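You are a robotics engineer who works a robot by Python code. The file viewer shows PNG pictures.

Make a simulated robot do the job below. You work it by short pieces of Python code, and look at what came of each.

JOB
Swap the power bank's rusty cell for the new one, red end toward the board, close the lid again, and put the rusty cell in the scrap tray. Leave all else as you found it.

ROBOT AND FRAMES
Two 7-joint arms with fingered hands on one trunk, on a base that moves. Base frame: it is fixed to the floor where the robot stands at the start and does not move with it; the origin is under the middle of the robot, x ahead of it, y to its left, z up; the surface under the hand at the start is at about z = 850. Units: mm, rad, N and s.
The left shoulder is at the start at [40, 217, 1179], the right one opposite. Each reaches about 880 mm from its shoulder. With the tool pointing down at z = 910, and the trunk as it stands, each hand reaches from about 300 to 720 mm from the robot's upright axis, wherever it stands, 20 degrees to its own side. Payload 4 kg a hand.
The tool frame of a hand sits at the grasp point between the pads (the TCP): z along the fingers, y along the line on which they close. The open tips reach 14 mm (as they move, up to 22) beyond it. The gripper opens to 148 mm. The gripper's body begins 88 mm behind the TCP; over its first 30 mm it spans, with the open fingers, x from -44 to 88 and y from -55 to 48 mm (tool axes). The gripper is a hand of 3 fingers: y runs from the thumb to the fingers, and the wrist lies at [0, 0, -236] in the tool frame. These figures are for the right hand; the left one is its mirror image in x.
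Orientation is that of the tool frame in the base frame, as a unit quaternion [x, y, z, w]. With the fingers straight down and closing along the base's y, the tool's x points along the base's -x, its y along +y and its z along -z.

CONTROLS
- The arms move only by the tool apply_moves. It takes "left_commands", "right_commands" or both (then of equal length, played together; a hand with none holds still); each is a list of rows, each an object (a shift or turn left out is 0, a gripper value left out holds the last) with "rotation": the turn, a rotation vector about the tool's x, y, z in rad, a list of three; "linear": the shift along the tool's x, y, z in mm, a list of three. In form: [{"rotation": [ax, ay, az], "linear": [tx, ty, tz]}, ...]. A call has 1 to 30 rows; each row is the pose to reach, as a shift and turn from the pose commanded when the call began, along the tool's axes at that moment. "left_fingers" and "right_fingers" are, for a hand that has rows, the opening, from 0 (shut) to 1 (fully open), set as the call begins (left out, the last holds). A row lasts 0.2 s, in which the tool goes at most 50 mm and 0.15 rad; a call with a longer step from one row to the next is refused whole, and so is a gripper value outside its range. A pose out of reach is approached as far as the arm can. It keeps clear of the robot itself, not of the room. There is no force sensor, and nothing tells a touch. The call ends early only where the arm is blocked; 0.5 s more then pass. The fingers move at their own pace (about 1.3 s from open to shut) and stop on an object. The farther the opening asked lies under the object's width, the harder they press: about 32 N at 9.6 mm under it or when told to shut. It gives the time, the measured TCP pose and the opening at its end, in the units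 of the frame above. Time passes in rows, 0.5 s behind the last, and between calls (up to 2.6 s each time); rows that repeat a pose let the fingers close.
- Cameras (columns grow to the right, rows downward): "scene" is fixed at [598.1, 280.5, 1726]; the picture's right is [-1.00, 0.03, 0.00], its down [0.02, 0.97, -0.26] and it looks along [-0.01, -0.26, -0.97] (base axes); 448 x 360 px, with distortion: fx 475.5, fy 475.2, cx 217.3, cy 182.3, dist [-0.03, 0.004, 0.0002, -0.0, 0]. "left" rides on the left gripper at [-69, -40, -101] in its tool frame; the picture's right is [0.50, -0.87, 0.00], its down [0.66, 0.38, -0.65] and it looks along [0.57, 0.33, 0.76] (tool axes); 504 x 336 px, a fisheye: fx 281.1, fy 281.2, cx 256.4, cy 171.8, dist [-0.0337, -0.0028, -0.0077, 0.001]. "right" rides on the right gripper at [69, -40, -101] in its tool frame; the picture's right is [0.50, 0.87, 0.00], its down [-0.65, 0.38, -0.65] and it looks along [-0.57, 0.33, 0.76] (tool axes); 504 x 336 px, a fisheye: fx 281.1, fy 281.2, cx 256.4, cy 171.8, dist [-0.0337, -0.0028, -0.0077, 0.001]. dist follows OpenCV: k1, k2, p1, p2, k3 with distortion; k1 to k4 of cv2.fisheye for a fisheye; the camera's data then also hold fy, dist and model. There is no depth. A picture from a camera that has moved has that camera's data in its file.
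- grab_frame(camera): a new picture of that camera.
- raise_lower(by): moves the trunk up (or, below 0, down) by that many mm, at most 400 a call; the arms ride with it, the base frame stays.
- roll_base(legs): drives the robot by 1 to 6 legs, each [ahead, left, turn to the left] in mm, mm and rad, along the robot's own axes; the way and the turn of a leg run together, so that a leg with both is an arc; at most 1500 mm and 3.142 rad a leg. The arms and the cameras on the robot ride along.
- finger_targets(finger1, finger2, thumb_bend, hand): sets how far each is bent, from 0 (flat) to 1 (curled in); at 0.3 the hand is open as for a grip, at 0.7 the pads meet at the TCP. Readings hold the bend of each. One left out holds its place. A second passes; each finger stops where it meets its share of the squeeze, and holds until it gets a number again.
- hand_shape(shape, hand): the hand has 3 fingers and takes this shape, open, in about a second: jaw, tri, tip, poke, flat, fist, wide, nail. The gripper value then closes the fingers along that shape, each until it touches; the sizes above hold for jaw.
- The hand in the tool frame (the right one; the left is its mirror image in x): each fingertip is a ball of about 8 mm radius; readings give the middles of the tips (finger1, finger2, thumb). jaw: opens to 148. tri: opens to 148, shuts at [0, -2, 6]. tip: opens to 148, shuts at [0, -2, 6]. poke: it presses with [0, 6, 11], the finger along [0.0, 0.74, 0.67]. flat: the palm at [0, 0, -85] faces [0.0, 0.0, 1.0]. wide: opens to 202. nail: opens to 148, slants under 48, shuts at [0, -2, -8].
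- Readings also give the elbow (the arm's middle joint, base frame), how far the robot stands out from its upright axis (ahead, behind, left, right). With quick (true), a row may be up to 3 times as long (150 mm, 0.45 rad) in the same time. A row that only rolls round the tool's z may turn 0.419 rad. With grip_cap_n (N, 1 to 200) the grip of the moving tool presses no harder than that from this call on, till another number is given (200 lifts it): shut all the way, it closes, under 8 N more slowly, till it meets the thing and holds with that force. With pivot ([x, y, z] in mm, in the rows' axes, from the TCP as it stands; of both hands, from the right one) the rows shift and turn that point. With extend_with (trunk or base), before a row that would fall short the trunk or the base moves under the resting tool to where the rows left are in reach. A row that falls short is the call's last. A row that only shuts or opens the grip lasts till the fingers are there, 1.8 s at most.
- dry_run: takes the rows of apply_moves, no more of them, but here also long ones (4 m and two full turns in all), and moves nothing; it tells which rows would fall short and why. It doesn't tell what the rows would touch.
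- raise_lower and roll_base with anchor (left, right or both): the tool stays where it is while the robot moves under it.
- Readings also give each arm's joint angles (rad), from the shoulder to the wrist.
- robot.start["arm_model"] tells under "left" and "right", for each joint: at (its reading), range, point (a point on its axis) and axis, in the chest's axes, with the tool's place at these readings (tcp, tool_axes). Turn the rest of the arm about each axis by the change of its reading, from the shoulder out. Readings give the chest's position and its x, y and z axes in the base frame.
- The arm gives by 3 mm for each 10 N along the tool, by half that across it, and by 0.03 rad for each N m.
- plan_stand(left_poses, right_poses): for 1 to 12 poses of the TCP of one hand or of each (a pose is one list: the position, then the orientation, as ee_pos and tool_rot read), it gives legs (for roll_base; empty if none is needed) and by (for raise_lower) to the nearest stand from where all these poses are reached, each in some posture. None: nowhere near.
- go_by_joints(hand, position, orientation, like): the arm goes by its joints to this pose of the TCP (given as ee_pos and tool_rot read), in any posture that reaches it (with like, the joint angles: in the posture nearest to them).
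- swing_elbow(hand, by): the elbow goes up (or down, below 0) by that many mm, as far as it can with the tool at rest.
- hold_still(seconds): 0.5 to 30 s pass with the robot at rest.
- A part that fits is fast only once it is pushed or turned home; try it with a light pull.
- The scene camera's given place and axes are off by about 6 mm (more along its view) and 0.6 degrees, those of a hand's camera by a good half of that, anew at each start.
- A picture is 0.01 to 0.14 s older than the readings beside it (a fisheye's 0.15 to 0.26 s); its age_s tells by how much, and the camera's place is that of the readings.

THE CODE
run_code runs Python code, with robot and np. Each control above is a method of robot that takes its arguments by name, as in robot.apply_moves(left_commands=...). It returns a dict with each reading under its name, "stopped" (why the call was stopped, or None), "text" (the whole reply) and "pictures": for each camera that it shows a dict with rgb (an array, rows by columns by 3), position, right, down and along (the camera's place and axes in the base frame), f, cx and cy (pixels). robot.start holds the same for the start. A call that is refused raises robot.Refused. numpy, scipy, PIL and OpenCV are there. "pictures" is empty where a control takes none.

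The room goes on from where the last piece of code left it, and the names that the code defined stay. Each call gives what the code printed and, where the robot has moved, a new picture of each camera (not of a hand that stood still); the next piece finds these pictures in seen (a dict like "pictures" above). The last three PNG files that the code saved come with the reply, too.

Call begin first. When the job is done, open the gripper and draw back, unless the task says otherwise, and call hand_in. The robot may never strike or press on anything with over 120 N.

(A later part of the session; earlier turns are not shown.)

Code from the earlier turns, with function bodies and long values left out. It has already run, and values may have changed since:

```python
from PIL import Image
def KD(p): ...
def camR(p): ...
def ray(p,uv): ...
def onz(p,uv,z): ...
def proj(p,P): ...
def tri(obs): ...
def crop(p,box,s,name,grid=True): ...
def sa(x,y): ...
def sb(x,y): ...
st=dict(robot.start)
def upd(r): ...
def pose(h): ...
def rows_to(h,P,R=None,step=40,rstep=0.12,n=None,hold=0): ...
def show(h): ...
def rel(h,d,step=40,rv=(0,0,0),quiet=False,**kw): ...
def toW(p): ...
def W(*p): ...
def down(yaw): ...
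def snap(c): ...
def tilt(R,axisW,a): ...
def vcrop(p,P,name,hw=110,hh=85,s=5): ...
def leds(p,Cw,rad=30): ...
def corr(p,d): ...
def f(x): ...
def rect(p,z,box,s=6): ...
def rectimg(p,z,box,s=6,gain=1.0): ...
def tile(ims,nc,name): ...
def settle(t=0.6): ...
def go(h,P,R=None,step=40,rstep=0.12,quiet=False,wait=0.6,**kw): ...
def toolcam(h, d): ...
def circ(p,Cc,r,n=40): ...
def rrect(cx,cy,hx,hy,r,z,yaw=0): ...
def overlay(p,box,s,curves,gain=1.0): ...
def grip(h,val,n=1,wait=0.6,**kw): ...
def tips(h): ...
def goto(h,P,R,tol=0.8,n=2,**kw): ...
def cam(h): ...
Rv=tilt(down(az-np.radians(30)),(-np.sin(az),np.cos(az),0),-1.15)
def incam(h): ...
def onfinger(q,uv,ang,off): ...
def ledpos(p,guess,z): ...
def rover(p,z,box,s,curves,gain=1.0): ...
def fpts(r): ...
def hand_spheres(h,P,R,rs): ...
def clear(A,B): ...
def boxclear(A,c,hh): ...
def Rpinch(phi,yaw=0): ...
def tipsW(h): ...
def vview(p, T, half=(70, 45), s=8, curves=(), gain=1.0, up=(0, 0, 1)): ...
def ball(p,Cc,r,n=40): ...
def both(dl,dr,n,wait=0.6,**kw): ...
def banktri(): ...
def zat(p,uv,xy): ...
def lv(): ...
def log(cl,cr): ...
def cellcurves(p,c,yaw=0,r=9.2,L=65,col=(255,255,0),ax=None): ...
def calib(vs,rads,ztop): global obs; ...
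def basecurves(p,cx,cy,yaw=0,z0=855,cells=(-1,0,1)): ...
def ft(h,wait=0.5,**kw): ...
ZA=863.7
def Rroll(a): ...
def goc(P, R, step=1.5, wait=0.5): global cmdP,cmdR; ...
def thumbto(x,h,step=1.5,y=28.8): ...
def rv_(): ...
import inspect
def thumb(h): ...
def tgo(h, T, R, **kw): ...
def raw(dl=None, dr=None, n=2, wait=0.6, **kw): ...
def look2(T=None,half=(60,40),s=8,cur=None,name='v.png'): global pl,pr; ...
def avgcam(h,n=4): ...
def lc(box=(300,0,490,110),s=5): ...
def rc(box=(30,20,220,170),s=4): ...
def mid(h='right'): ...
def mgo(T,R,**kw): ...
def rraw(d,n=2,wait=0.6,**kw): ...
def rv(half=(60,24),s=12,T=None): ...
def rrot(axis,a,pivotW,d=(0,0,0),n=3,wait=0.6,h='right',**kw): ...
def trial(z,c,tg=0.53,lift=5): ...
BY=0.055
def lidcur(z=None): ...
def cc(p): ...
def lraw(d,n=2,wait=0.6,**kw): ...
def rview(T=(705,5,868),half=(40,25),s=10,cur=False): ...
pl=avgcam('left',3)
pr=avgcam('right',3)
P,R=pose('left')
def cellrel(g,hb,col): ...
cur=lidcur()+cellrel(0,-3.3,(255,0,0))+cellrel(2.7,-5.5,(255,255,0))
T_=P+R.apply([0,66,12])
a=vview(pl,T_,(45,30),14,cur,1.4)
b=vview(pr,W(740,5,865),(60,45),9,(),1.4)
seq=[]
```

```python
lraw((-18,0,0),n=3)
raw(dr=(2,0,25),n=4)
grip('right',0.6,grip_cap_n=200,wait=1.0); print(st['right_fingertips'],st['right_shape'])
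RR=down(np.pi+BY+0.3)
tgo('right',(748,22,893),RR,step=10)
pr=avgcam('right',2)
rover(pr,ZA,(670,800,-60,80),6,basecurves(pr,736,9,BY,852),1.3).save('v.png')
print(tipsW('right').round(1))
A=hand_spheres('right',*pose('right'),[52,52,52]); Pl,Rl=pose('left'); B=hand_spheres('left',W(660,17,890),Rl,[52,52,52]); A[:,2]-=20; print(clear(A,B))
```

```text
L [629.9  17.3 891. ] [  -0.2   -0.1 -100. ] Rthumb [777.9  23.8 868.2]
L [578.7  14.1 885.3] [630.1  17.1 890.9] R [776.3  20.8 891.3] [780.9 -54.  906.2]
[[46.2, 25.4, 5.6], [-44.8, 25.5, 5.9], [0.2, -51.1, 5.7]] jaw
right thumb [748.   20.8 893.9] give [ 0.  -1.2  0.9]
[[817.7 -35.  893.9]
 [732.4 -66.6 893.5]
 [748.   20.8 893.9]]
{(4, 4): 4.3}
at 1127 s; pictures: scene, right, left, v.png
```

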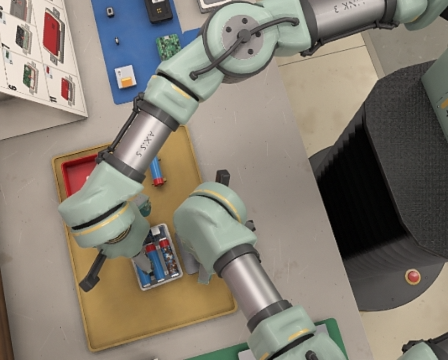

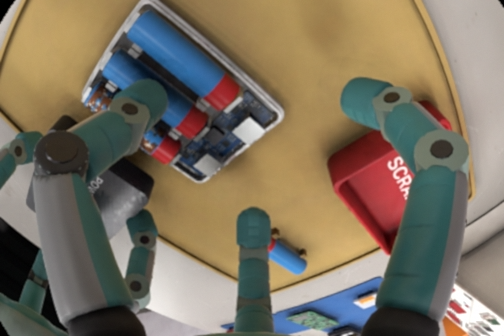

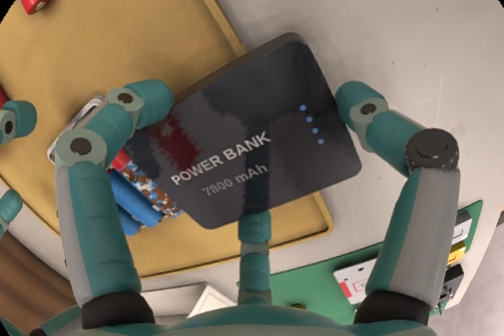

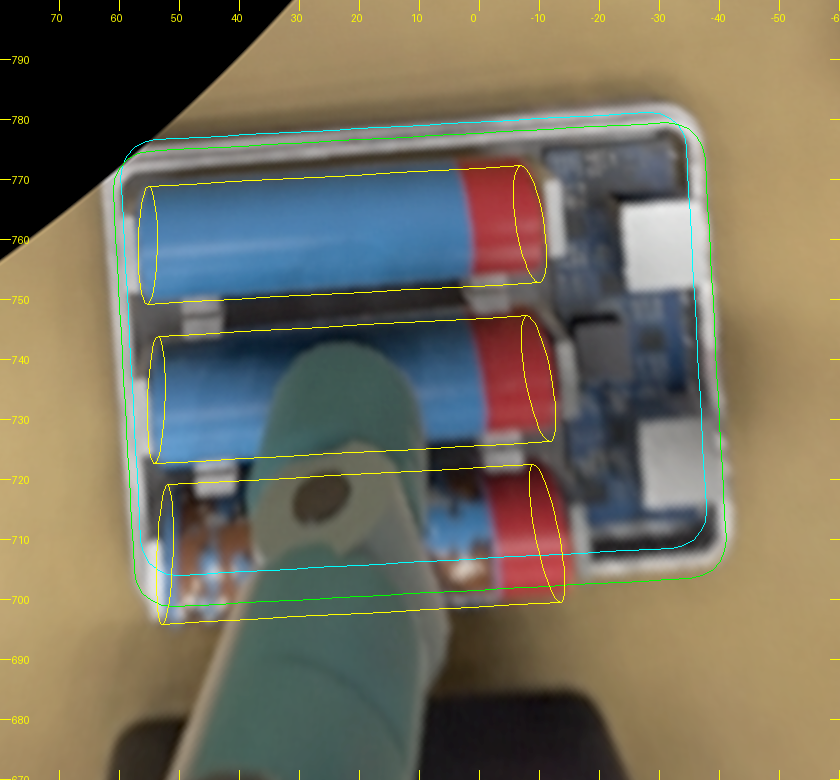

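```python
tgo('right',(748.5,21,881),RR,step=5)
for i in range(4):
    raw(dr=(0,0,-2.7)); print('   ',st['right_fingertips'][2],st['right_bend'])
for i in range(3): settle(0.5); print('   ',st['right_fingertips'][2],thumb('right').round(1))
```

```text
right thumb [748.1  21.7 881.7] give [-0.4  0.7  0.7]
L [580.4  14.2 885.6] [630.1  17.  890.9] R [747.7  22.  880.8] [765.2 -26.1 886.1]
    [0.2, -51.1, 5.7] [0.46, 0.46, 0.46]
L [580.4  14.3 885.5] [630.2  17.1 890.8] R [749.   23.4 877.6] [767.3 -27.  882.5]
    [0.1, -53.6, 5.4] [0.46, 0.46, 0.45]
L [580.3  14.3 885.6] [630.1  17.1 890.9] R [747.6  20.7 877.9] [766.5 -27.7 882.7]
    [-1.1, -51.9, 5.4] [0.46, 0.46, 0.46]
L [580.1  14.2 885.7] [629.8  17.  891. ] R [747.7  21.4 877.9] [766.6 -27.1 882.3]
    [-1.1, -51.9, 5.4] [0.46, 0.46, 0.46]
    [-1.1, -51.9, 5.4] [747.7  21.4 877.9]
    [-1.1, -51.9, 5.4] [747.7  21.3 877.9]
    [-1.1, -51.9, 5.4] [747.7  21.3 877.9]
at 1136 s; pictures: scene, right
```

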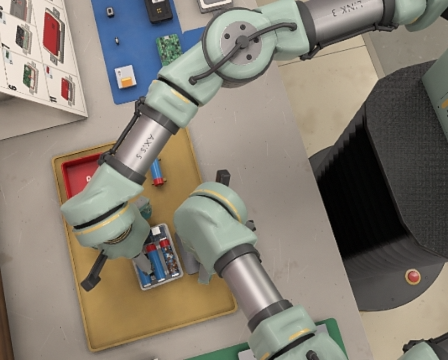

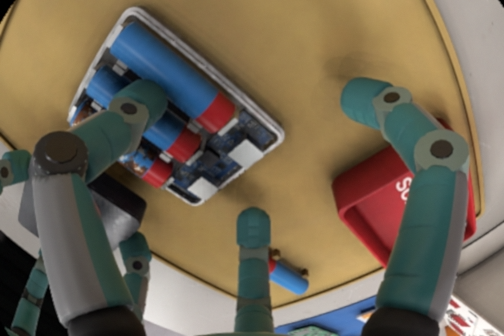

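```python
BY=0.065; RLt=down(-np.pi/2+BY)
go('left',W(633,17,882.5),RLt,step=4,grip_cap_n=30)
seq=[]
def rview(T=(712,8,868),half=(45,28),s=9,cur=False):
    p=cam('right'); seq.append(vview(p,W(*T),half,s,cc(p) if cur else (),1.4)); return p
lraw((6,0,0),n=3); rview()
lraw((6,0,0),n=3); rview()
lraw((6,0,0),n=3); rview()
lraw((0.5,0,3),n=3); rview()
lraw((0.5,0,2),n=2); rview()
lraw((0.5,0,2),n=2); rview()
tile(seq,2,'v.png')
```

```text
left t 1137.6 pos [609.  170.5 883.3] W [632.17  17.69 883.3 ] z [-0.002, -0.003, -1.0] y [0.953, 0.303, -0.003] w 84.1
L [639.4  17.7 883.4] [  -0.    -0.3 -100. ] Rthumb [749.   21.8 877.4]
L [641.7  17.2 882.2] [  -0.6    0.1 -100. ] Rthumb [749.1  21.7 877.5]
L [644.9  17.1 882.6] [  -1.2    0.5 -100. ] Rthumb [749.2  22.7 877.6]
L [645.3  17.8 884.1] [  -1.7   -0.1 -100. ] Rthumb [749.1  21.5 877.8]
L [645.2  18.  883.8] [  -2.3   -0.1 -100. ] Rthumb [751.7  22.1 876.5]
L [646.7  18.1 886.7] [  -2.3   -0.1 -100. ] Rthumb [752.2  21.9 876.1]
at 1147 s; pictures: scene, left, v.png
```

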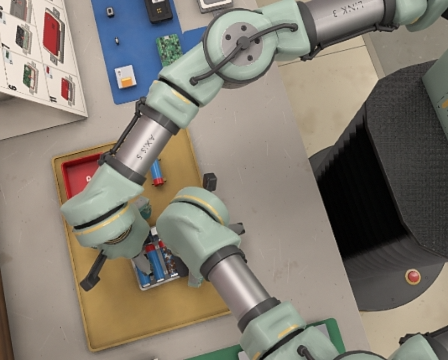

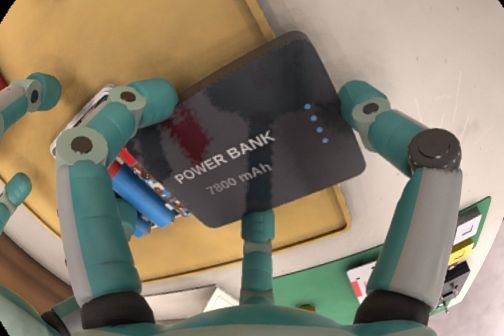

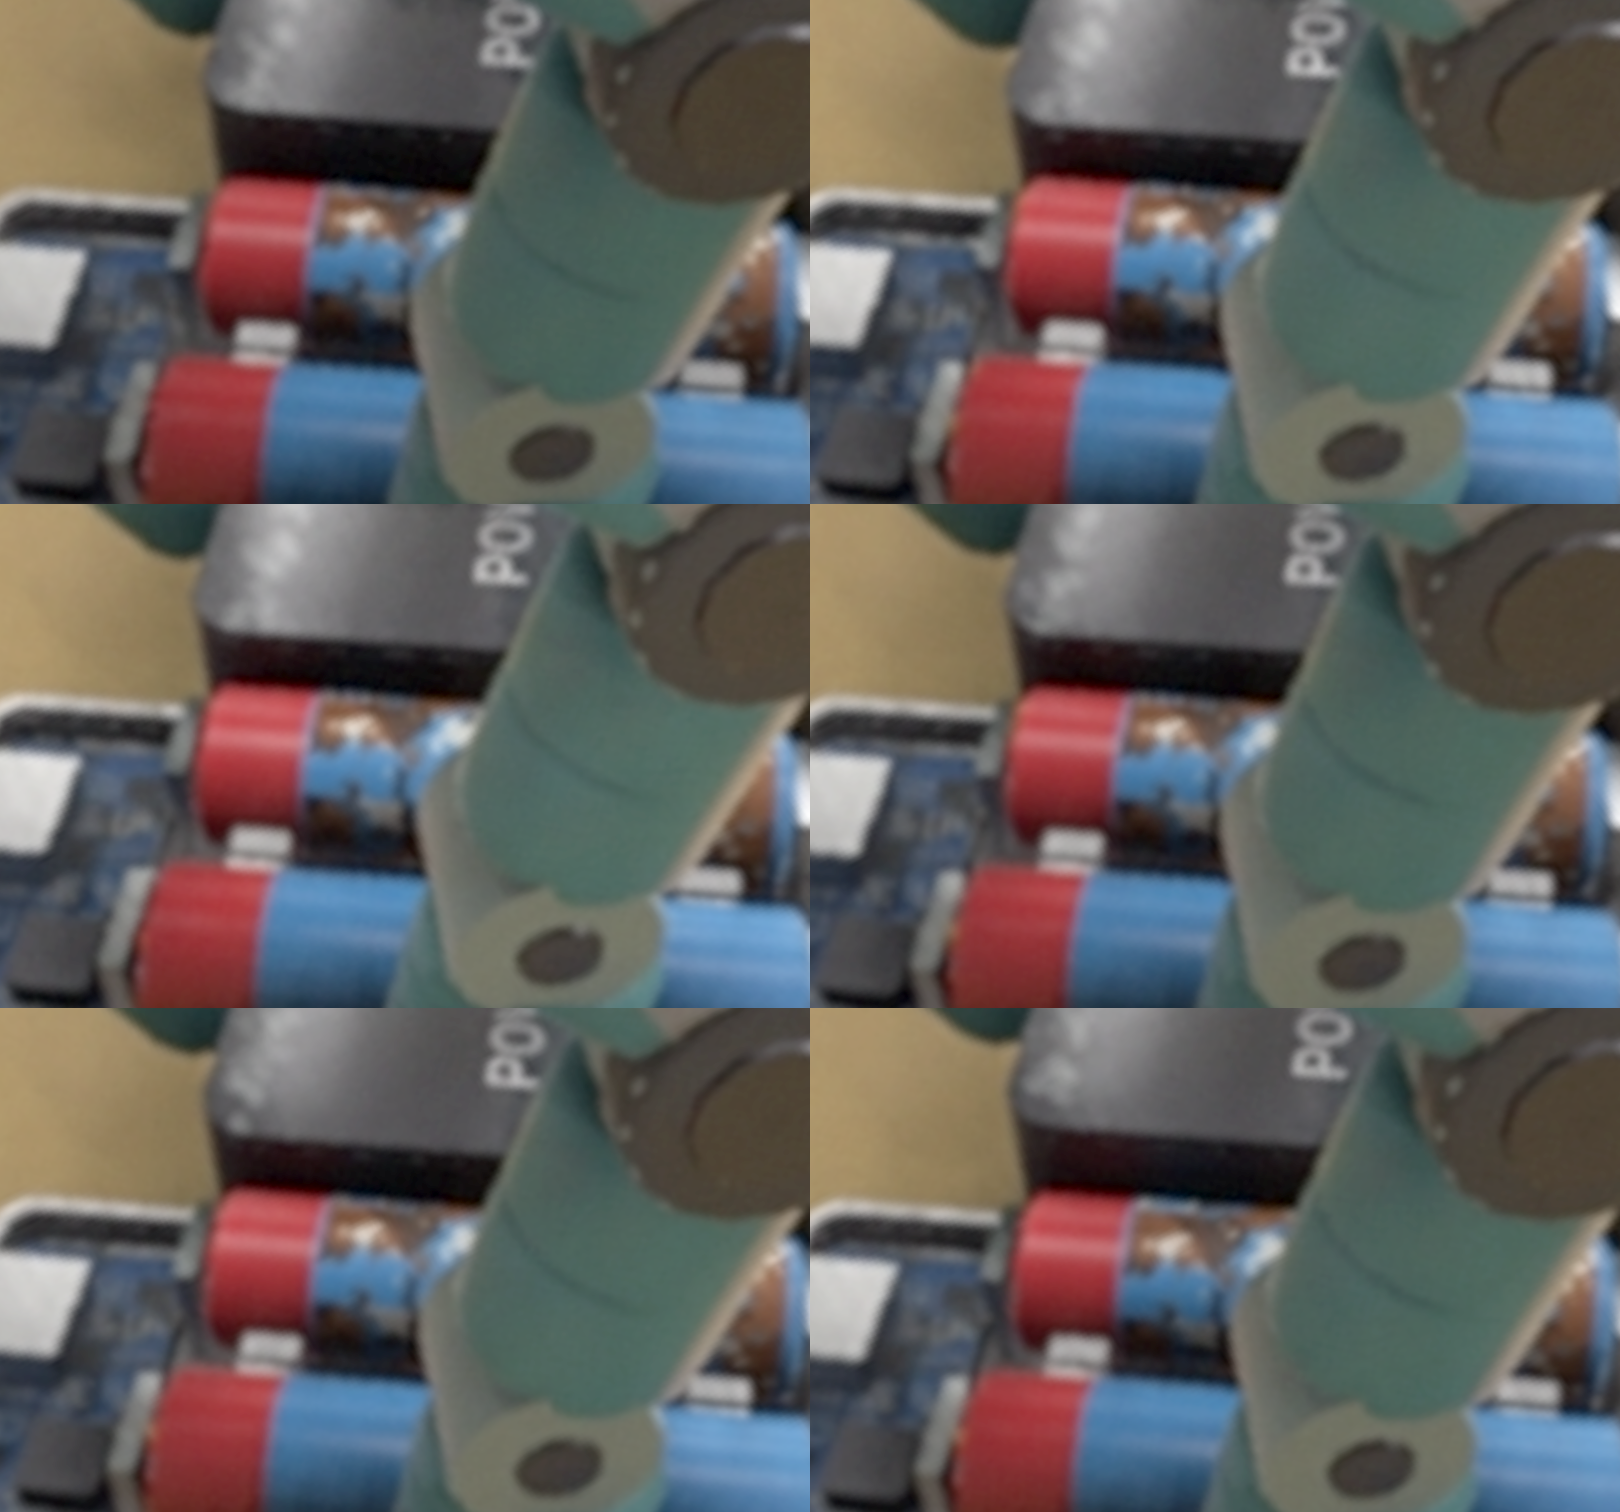

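```python
seq=[]
for i in range(4):
    lraw((0.3,0,2),n=2); rview()
tile(seq,2,'v.png')
```

```text
L [647.9  17.9 887.5] [  -2.6   -0.1 -100. ] Rthumb [750.   21.5 878.2]
L [653.5  17.7 894.4] [   0.6    0.2 -100. ] Rthumb [751.4  21.3 876.2]
L [653.3  17.4 895.8] [   0.2    0.1 -100. ] Rthumb [751.3  21.4 876.7]
L [653.7  18.2 896.7] [  -0.    -0.3 -100. ] Rthumb [751.3  23.1 876.6]
at 1153 s; pictures: scene, left, v.png
```

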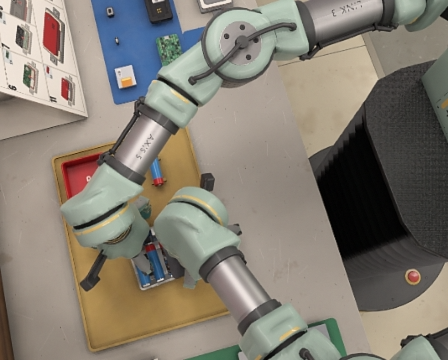

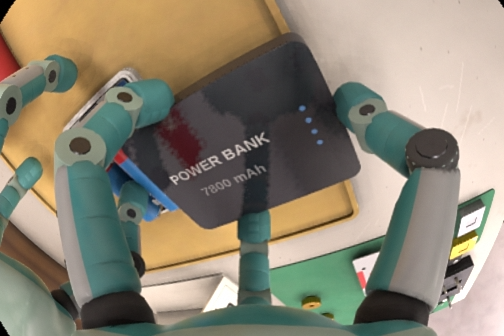

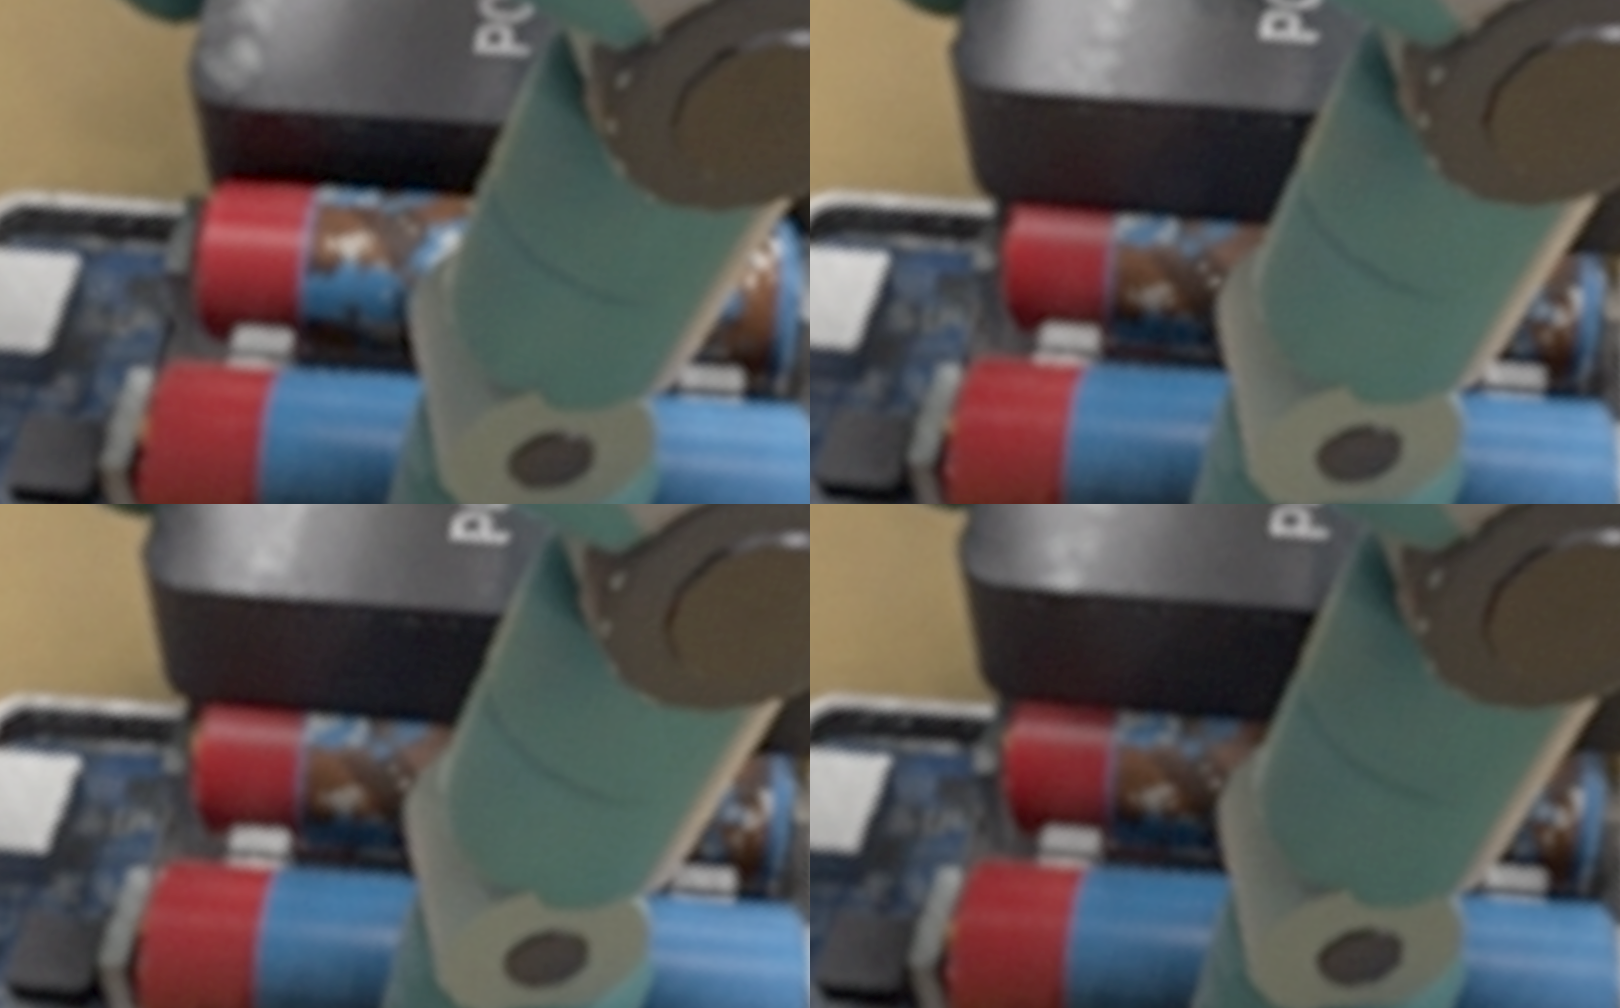

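```python
lraw((-25,0,0),n=3)
go('left',W(560,150,960),RLt,step=25)
raw(dr=(0,0,40),n=5)
grip('right',0.0,grip_cap_n=10,wait=1.0)
print(toW(Rv.apply([0,0,1])),toW(Rv.apply([-0.57,0.33,0.76])),toW(Rv.apply([69,-40,-101])))
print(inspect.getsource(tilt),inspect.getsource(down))
show('right')
```

```text
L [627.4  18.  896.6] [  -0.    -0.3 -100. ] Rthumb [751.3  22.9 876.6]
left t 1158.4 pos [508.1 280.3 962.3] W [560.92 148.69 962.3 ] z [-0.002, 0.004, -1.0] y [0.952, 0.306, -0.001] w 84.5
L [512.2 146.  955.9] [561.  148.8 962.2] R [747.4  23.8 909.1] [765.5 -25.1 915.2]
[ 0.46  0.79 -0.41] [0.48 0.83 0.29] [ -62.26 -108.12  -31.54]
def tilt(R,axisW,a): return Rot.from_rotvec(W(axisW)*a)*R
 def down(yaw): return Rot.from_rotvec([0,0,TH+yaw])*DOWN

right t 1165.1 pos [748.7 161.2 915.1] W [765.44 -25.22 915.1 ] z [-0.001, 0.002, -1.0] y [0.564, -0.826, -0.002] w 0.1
at 1165 s; pictures: scene, right, left
```

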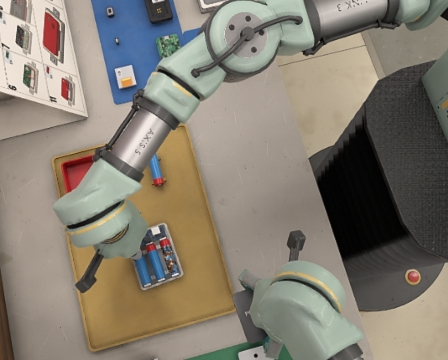

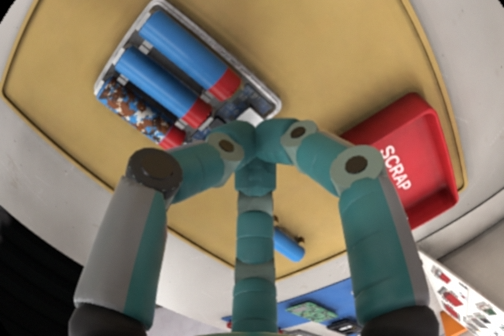

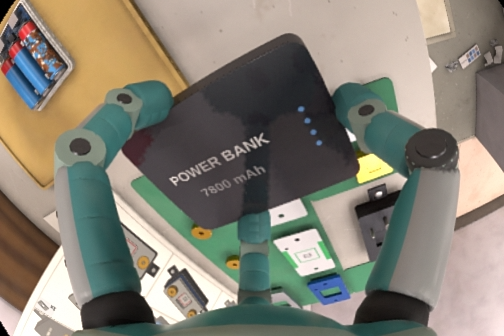

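```python
go('right',W(720,10,950),down(2.0),step=20,rstep=0.12)
go('right',W(720,10,950),down(-np.pi/6+BY),step=20,rstep=0.12)
Rk=tilt(down(-np.pi/6+BY),(-np.sin(BY),np.cos(BY),0),-0.8)
print(toW(Rk.apply([0,0,1])),toW(Rk.apply([69,-40,-101])))
go('right',W(785,27,930),Rk,step=15,rstep=0.08)
goto('right',W(785,27,893),Rk,step=8)
pk=avgcam('right',4)
Image.fromarray(pk['rgb']).resize((1512,1008),Image.LANCZOS).save('r.png')
print(toW(pk['position']))
```

```text
right t 1168.9 pos [695.9 183.1 949. ] W [719.53   8.84 949.  ] z [-0.002, -0.004, -1.0] y [-0.782, -0.623, 0.004] w 0.1
right t 1174.5 pos [696.5 184.6 952.5] W [720.48  10.15 952.5 ] z [0.004, -0.004, -1.0] y [0.207, 0.978, -0.004] w 0.1
[ 0.72  0.05 -0.7 ] [-127.74   -8.46   13.15]
right t 1177.6 pos [752.5 214.5 931.9] W [782.06  25.57 931.9 ] z [0.637, 0.207, -0.743] y [0.091, 0.936, 0.339] w 0.1
right t 1181.4 pos [756.5 215.7 918.7] W [786.23  25.76 918.7 ] z [0.639, 0.208, -0.74] y [0.075, 0.941, 0.33] w 0.1
[661.76  17.06 939.61]
at 1181 s; pictures: scene, right, r.png
```

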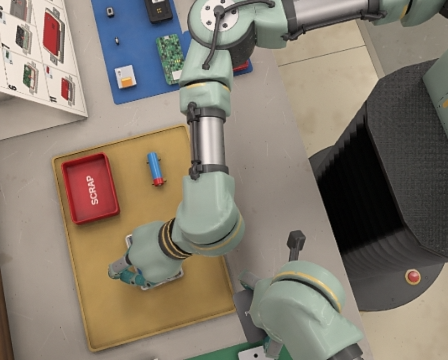

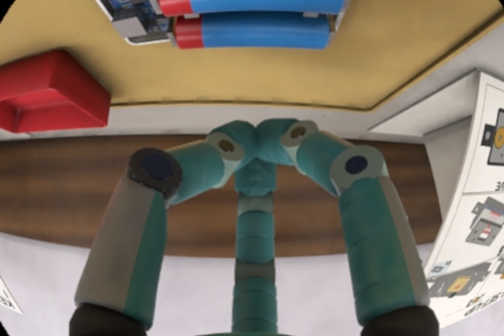

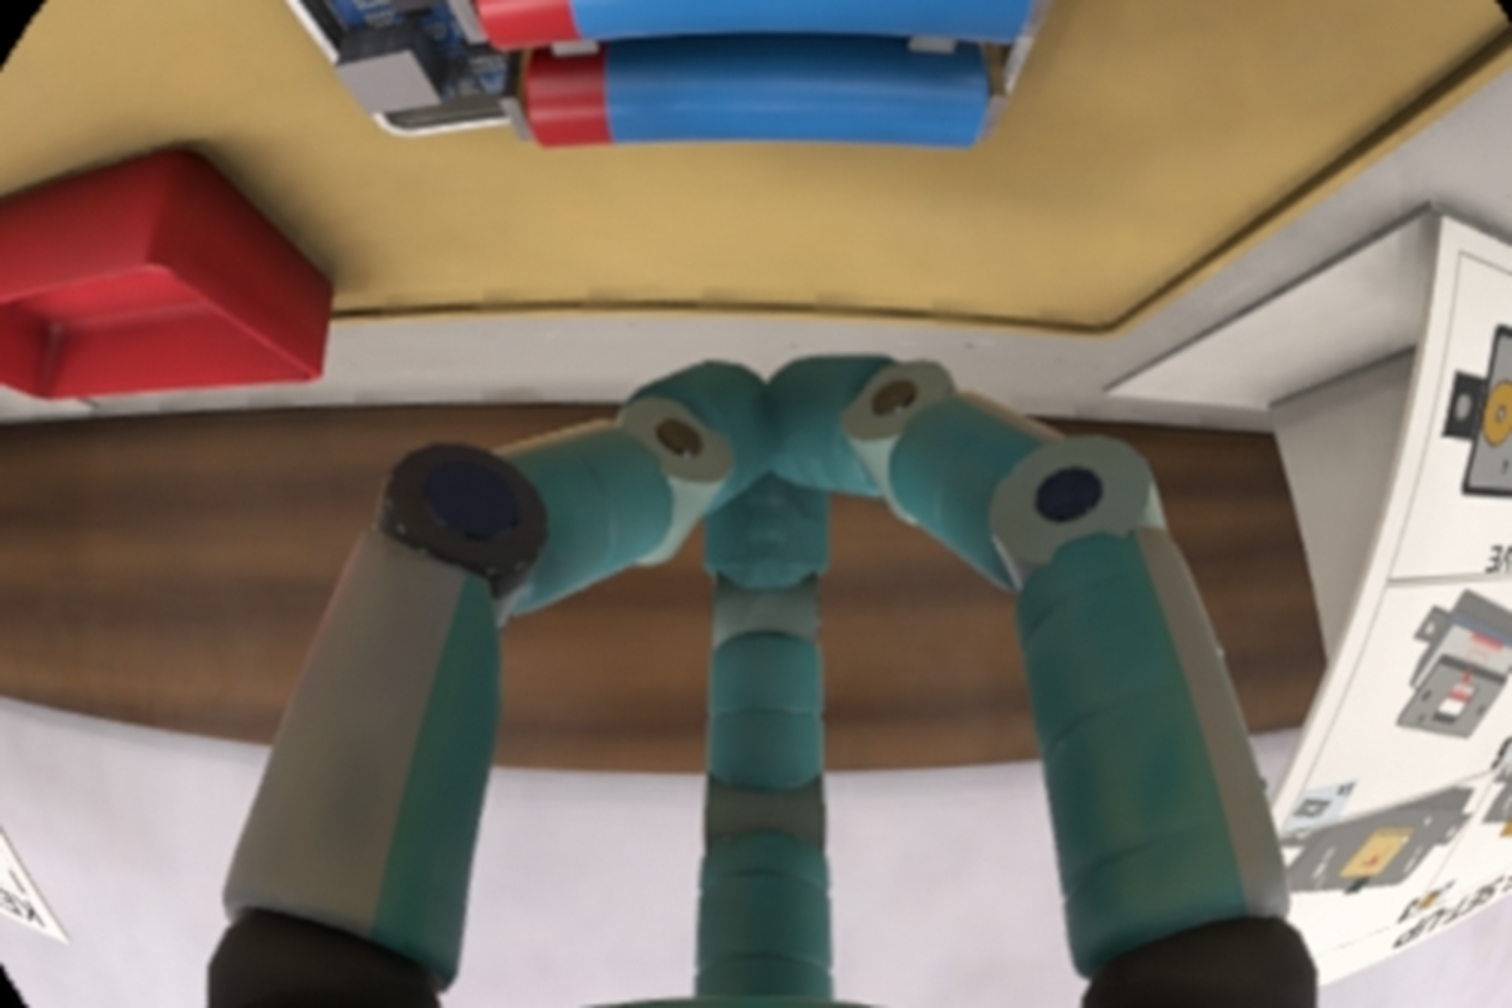

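```python
print(st['right_joint angles'],st['right_elbow'],{k:v for k,v in st.items() if 'chest' in k})
r=robot.dry_run(right_commands=rows_to('right',W(775,27,895),Rk,8,0.1)); print(r['text'][:900])
Rk2=tilt(down(-np.pi/6+BY),(-np.sin(BY),np.cos(BY),0),-0.62)
r=robot.dry_run(right_commands=rows_to('right',W(770,27,892),Rk2,8,0.1)); print(r['text'][:900])
print([ (j['range']) for j in robot.start['arm_model']['right']['joints']] if 'joints' in robot.start['arm_model']['right'] else robot.start['arm_model']['right'].keys())
```

```text
[1.466, 0.176, -1.604, 1.52, -2.871, 1.59, 3.005] [583.0, -114.0, 1116.7] {'chest position': [130.7, 34.3, 1153.6], 'chest axes': [[0.9698, 0.2439, -0.005], [-0.2439, 0.9698, -0.0009], [0.0046, 0.002, 1.0]]}
right hand would fall short: row 1, 2, 3, 4 (row 1: joint 5, 7 at its end (1 is at the shoulder); short by 5.0 mm and 0.017 rad; another posture of the arm reaches the last pose; with extend_with the robot looks for a place from which the rows are in reach)
right fingertips at the last pose, as now bent (base frame): [[744.0, 222.0, 888.0], [754.0, 219.0, 894.0], [749.0, 212.0, 888.0]]
every row is in reach
right fingertips at the last pose, as now bent (base frame): [[738.0, 220.0, 885.0], [748.0, 218.0, 889.0], [743.0, 210.0, 885.0]]
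dict_keys(['at', 'range', 'point', 'axis', 'slides', 'tcp', 'tool_axes'])
at 1181 s; pictures: scene
```

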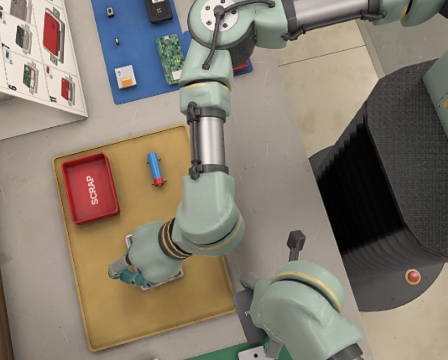

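```python
go('right',W(752,25,912),Rk2,step=10,rstep=0.06)
go('right',W(748,25,895),Rk2,step=6,rstep=0.06)
pk=avgcam('right',4)
print(toW(pk['position']))
tile([vview(pk,W(710,14,864),(62,25),14,(),1.4),vview(pk,W(710,14,864),(62,25),14,basecurves(pk,738.5,8.5,BY,852),1.4)],1,'v.png')
```

```text
right t 1183.3 pos [721.9 204.8 912. ] W [750.02  23.58 912.  ] z [0.556, 0.18, -0.811] y [0.126, 0.947, 0.297] w 0.1
right t 1185.1 pos [720.3 207.3 894.1] W [749.07  26.4  894.1 ] z [0.551, 0.178, -0.815] y [0.119, 0.95, 0.288] w 0.1
[627.09  19.11 929.01]
at 1185 s; pictures: scene, right, v.png
```

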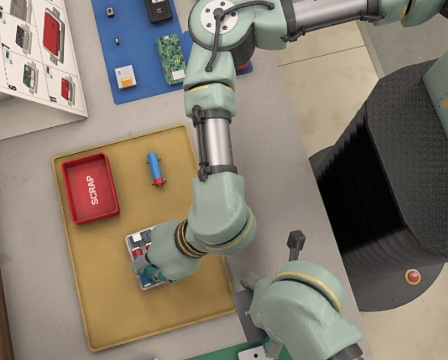

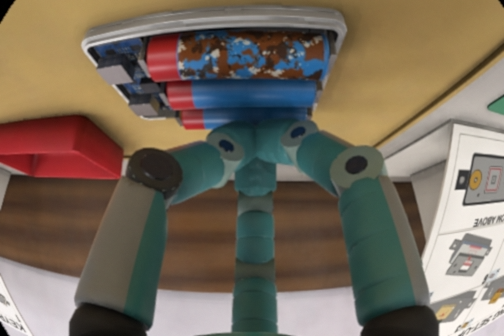

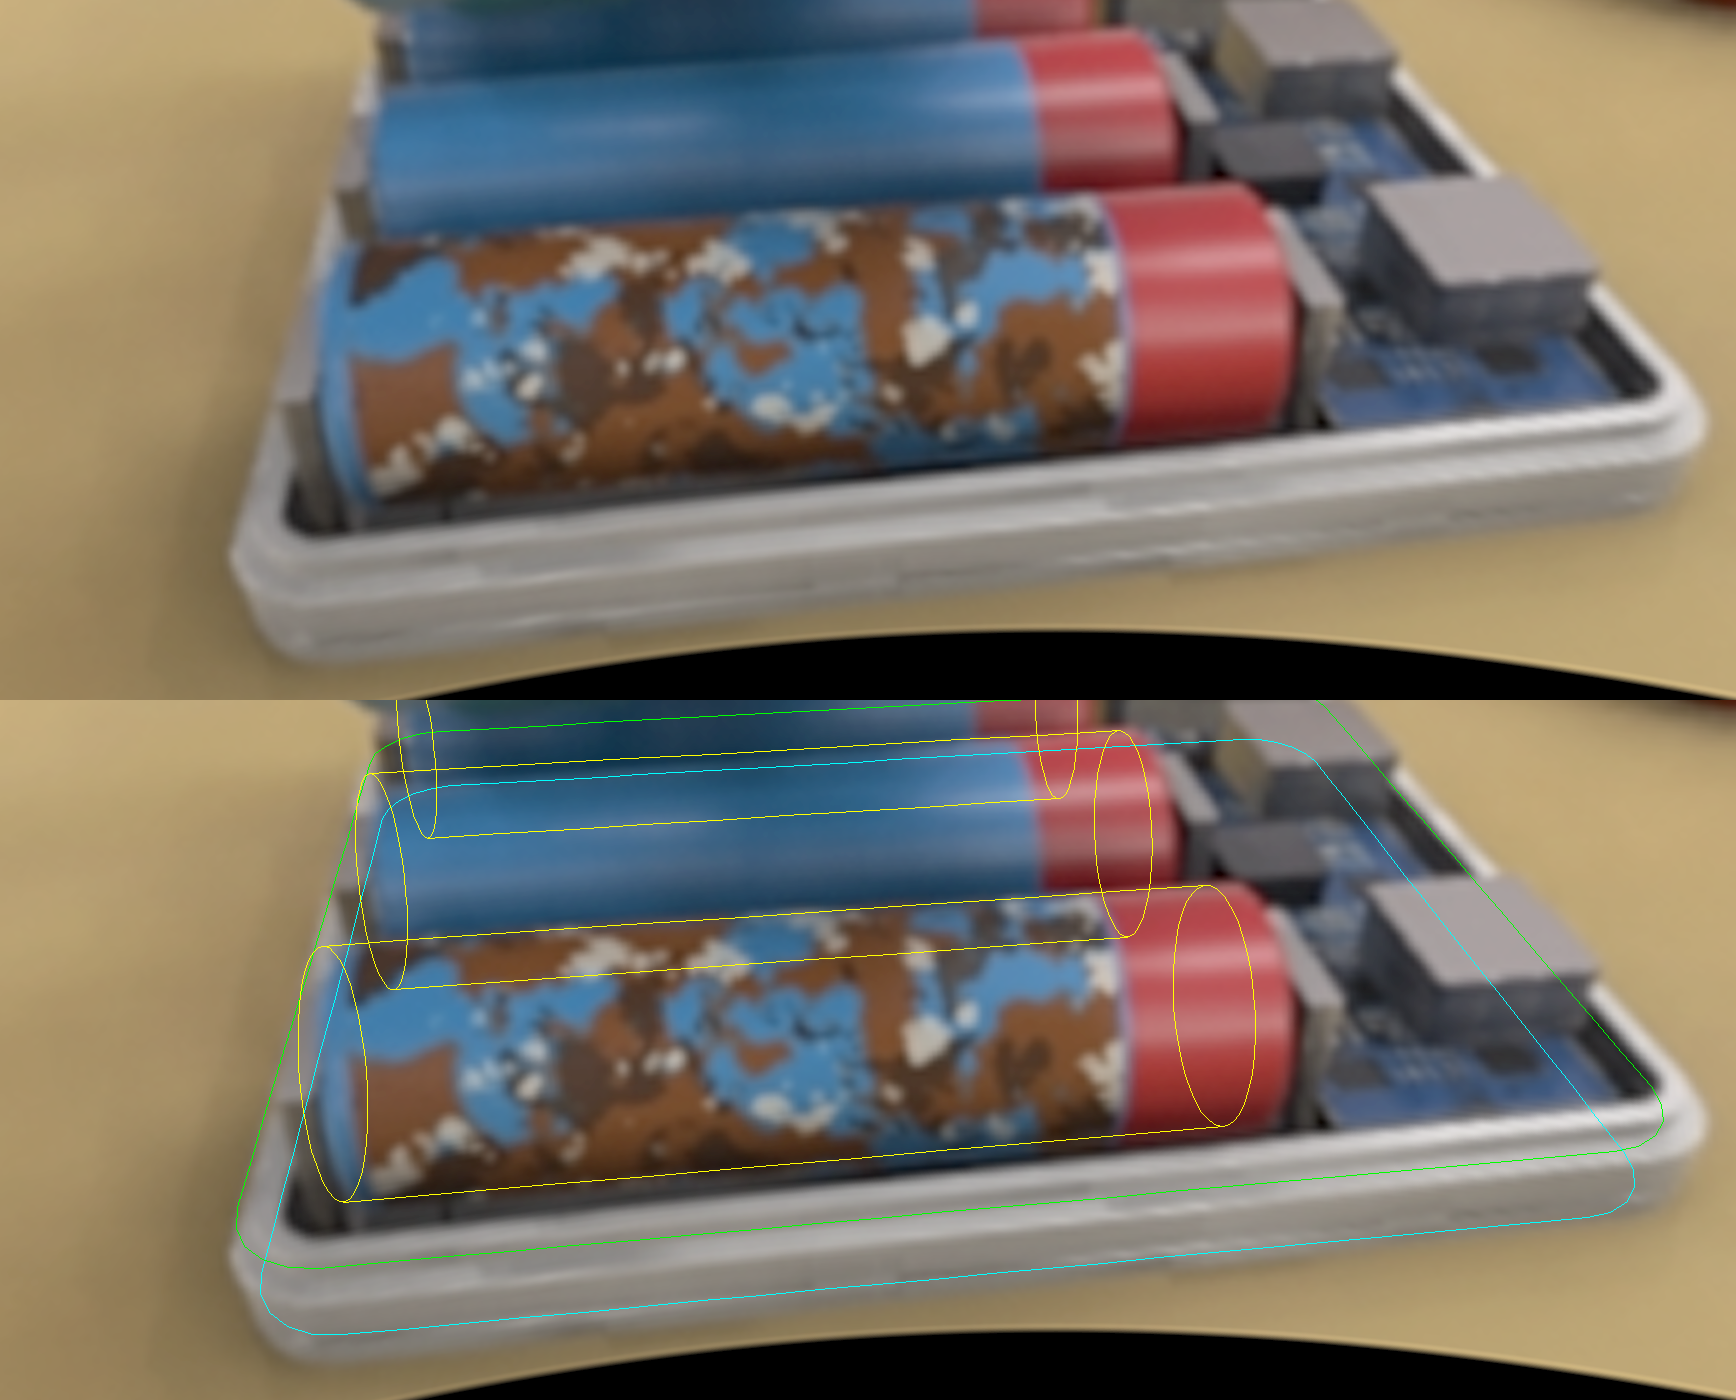

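```python
pk=avgcam('right',8)
tile([vview(pk,W(705,42,860),(20,14),22,(),2.0),vview(pk,W(708,-6,861),(20,14),22,(),2.0)],2,'v.png')
```

```text
at 1185 s; pictures: v.png
```

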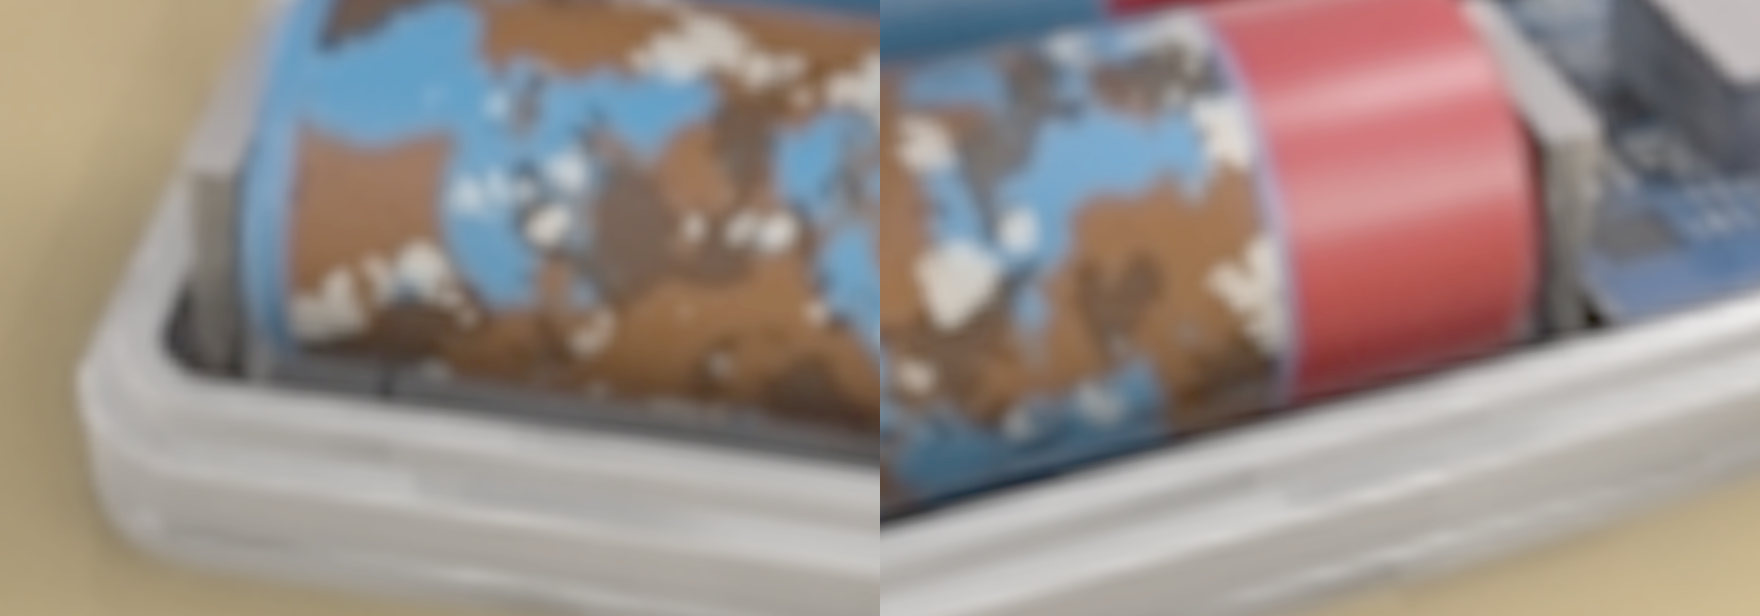

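```python
RE0=down(-np.pi/6+BY)
go('right',W(760,25,925),RE0,step=10,rstep=0.08)
grip('right',0.62,grip_cap_n=8,wait=1.0)
goto('right',W(770,24,900),RE0,step=8)
pk=avgcam('right',4); print(toW(pk['position']))
tile([rover(pk,ZA,(685,790,-55,70),11,basecurves(pk,736,6.5,BY,852),1.4)],1,'v.png')
```

```text
right t 1187.9 pos [731.5 211.8 925.5] W [761.03  28.05 925.5 ] z [-0.001, -0.006, -1.0] y [0.211, 0.977, -0.006] w 0.1
right t 1196.3 pos [740.8 210.5 901.6] W [769.74  24.53 901.6 ] z [0.004, -0.002, -1.0] y [0.207, 0.978, -0.002] w 91.2
[693.02  21.29 998.47]
at 1196 s; pictures: scene, right, v.png
```

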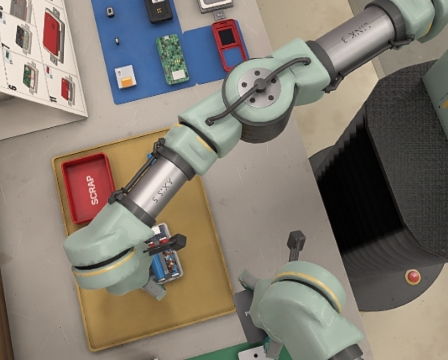

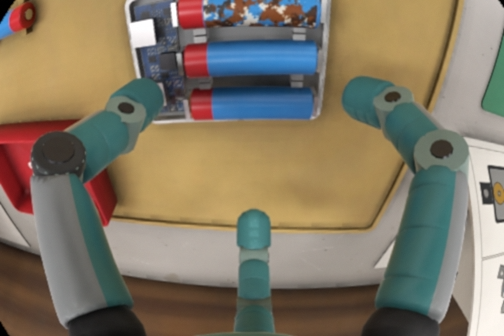

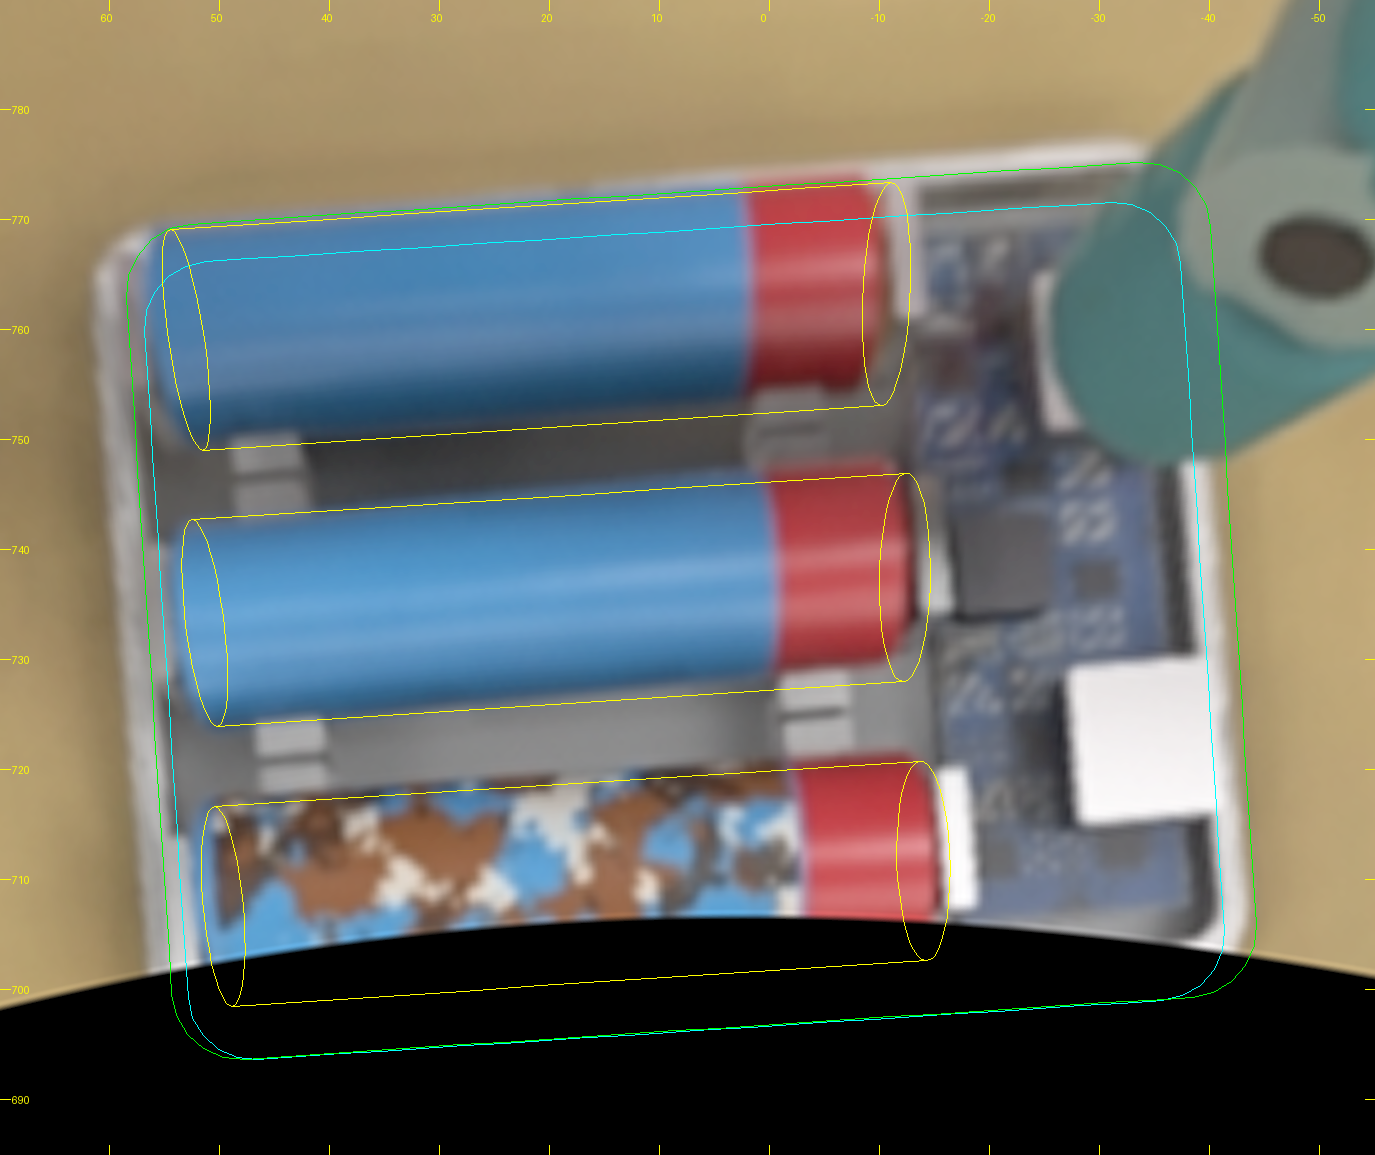

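```python
go('right',W(760,0,935),RE0,step=15)
go('right',W(760,-10,935),down(1.6),step=20,rstep=0.12)
RR=down(np.pi+BY+0.3)
go('right',W(765,-26,925),RR,step=20,rstep=0.12)
grip('right',0.6,grip_cap_n=200,wait=0.6)
tgo('right',(749,21,893),RR,step=10)
tgo('right',(749,21,882),RR,step=5)
for i in range(4):
    raw(dr=(0,0,-5.5),n=3); print('   ',st['right_fingertips'][2],st['right_bend'],tipsW('right')[:2,2].round(1))
go('left',W(600,20,900),RLt,step=20,grip_cap_n=200)
go('left',W(632,16.5,882),RLt,step=6)
seq=[]; rview(); tile(seq,1,'v.png')
```

```text
right t 1198.0 pos [737.9 182.9 933.7] W [760.23  -1.54 933.7 ] z [-0.0, -0.002, -1.0] y [0.215, 0.977, -0.002] w 91.2
right t 1203.4 pos [741.  176.1 934.3] W [761.59  -8.89 934.3 ] z [-0.003, -0.0, -1.0] y [-0.963, -0.27, 0.003] w 91.2
right t 1207.6 pos [748.6 160.5 927.2] W [765.18 -25.87 927.2 ] z [0.004, -0.001, -1.0] y [0.574, -0.819, 0.003] w 91.2
right thumb [749.7  22.9 891. ] give [ 0.7  1.9 -2. ]
right thumb [749.   21.3 883.1] give [0.  0.3 1.1]
L [512.3 145.9 955.8] [561.1 148.7 962.1] R [747.2  19.3 879.4] [766.  -28.7 884.1]
    [-0.5, -51.5, 5.3] [0.46, 0.46, 0.47] [877.2 877.7]
L [511.9 145.8 956. ] [560.7 148.6 962.3] R [750.2  20.7 876.3] [768.2 -27.8 882. ]
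    [0.3, -51.6, 6.6] [0.46, 0.46, 0.46] [874.9 875.5]
L [511.5 145.7 955.1] [560.4 148.5 961.5] R [748.9  20.  875.6] [767.4 -29.4 880.4]
    [0.2, -52.6, 6.2] [0.46, 0.46, 0.46] [873.2 873.5]
L [511.3 145.8 955.3] [560.1 148.6 961.7] R [748.8  21.7 874.2] [767.1 -27.8 878.4]
    [0.2, -52.6, 6.2] [0.46, 0.46, 0.46] [871.1 871. ]
left t 1222.4 pos [578.2 165.8 898.3] W [601.15  20.6  898.3 ] z [-0.003, -0.0, -1.0] y [0.952, 0.306, -0.003] w 83.8
left t 1224.9 pos [607.2 169.5 882.3] W [630.18  17.16 882.3 ] z [0.006, -0.002, -1.0] y [0.953, 0.304, 0.005] w 83.8
at 1225 s; pictures: scene, right, left, v.png
```

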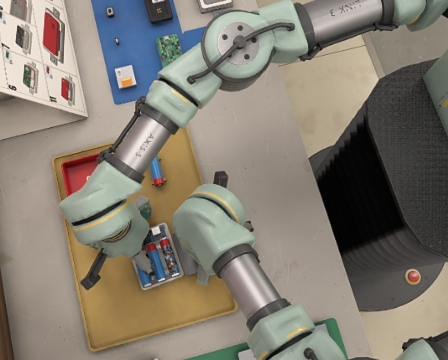

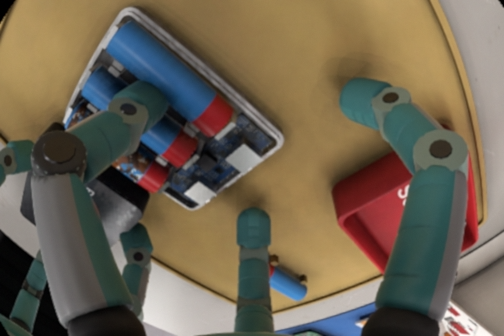

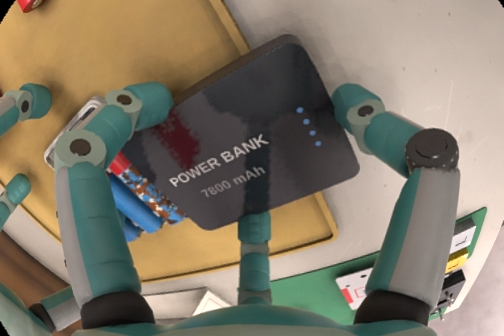

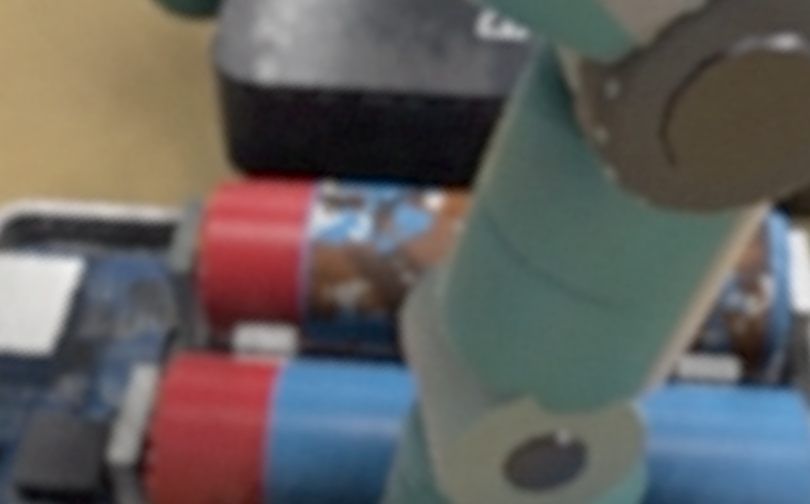

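```python
raw(dr=(0,0,-5),n=3)
seq=[]
lraw((11,0,0),n=4); rview()
lraw((8,0,0),n=4); rview()
lraw((7,0,0),n=4); rview()
lraw((0,0,4),n=2); rview()
lraw((0,0,3),n=1); rview()
lraw((0,0,2),n=1); rview()
tile(seq,2,'v.png')
```

```text
L [582.4  14.1 876.9] [629.7  17.1 882.5] R [750.9  22.3 872.6] [768.7 -26.3 876.2]
L [640.3  16.1 882.3] [  -0.3   -0.3 -100. ] Rthumb [751.1  22.5 872.7]
L [644.6  15.3 882.4] [  -1.2   -0.2 -100. ] Rthumb [751.3  22.3 872.6]
L [649.6  15.6 883.1] [  -1.4   -0.2 -100. ] Rthumb [751.4  22.4 872.6]
L [649.1  15.3 883.7] [  -2.2   -0.2 -100. ] Rthumb [751.5  22.1 872.5]
L [649.9  14.6 888.1] [  -2.2   -0.2 -100. ] Rthumb [751.5  22.4 872.8]
L [651.   15.5 889.3] [  -2.2   -0.2 -100. ] Rthumb [751.4  22.3 872.8]
at 1236 s; pictures: scene, left, v.png
```

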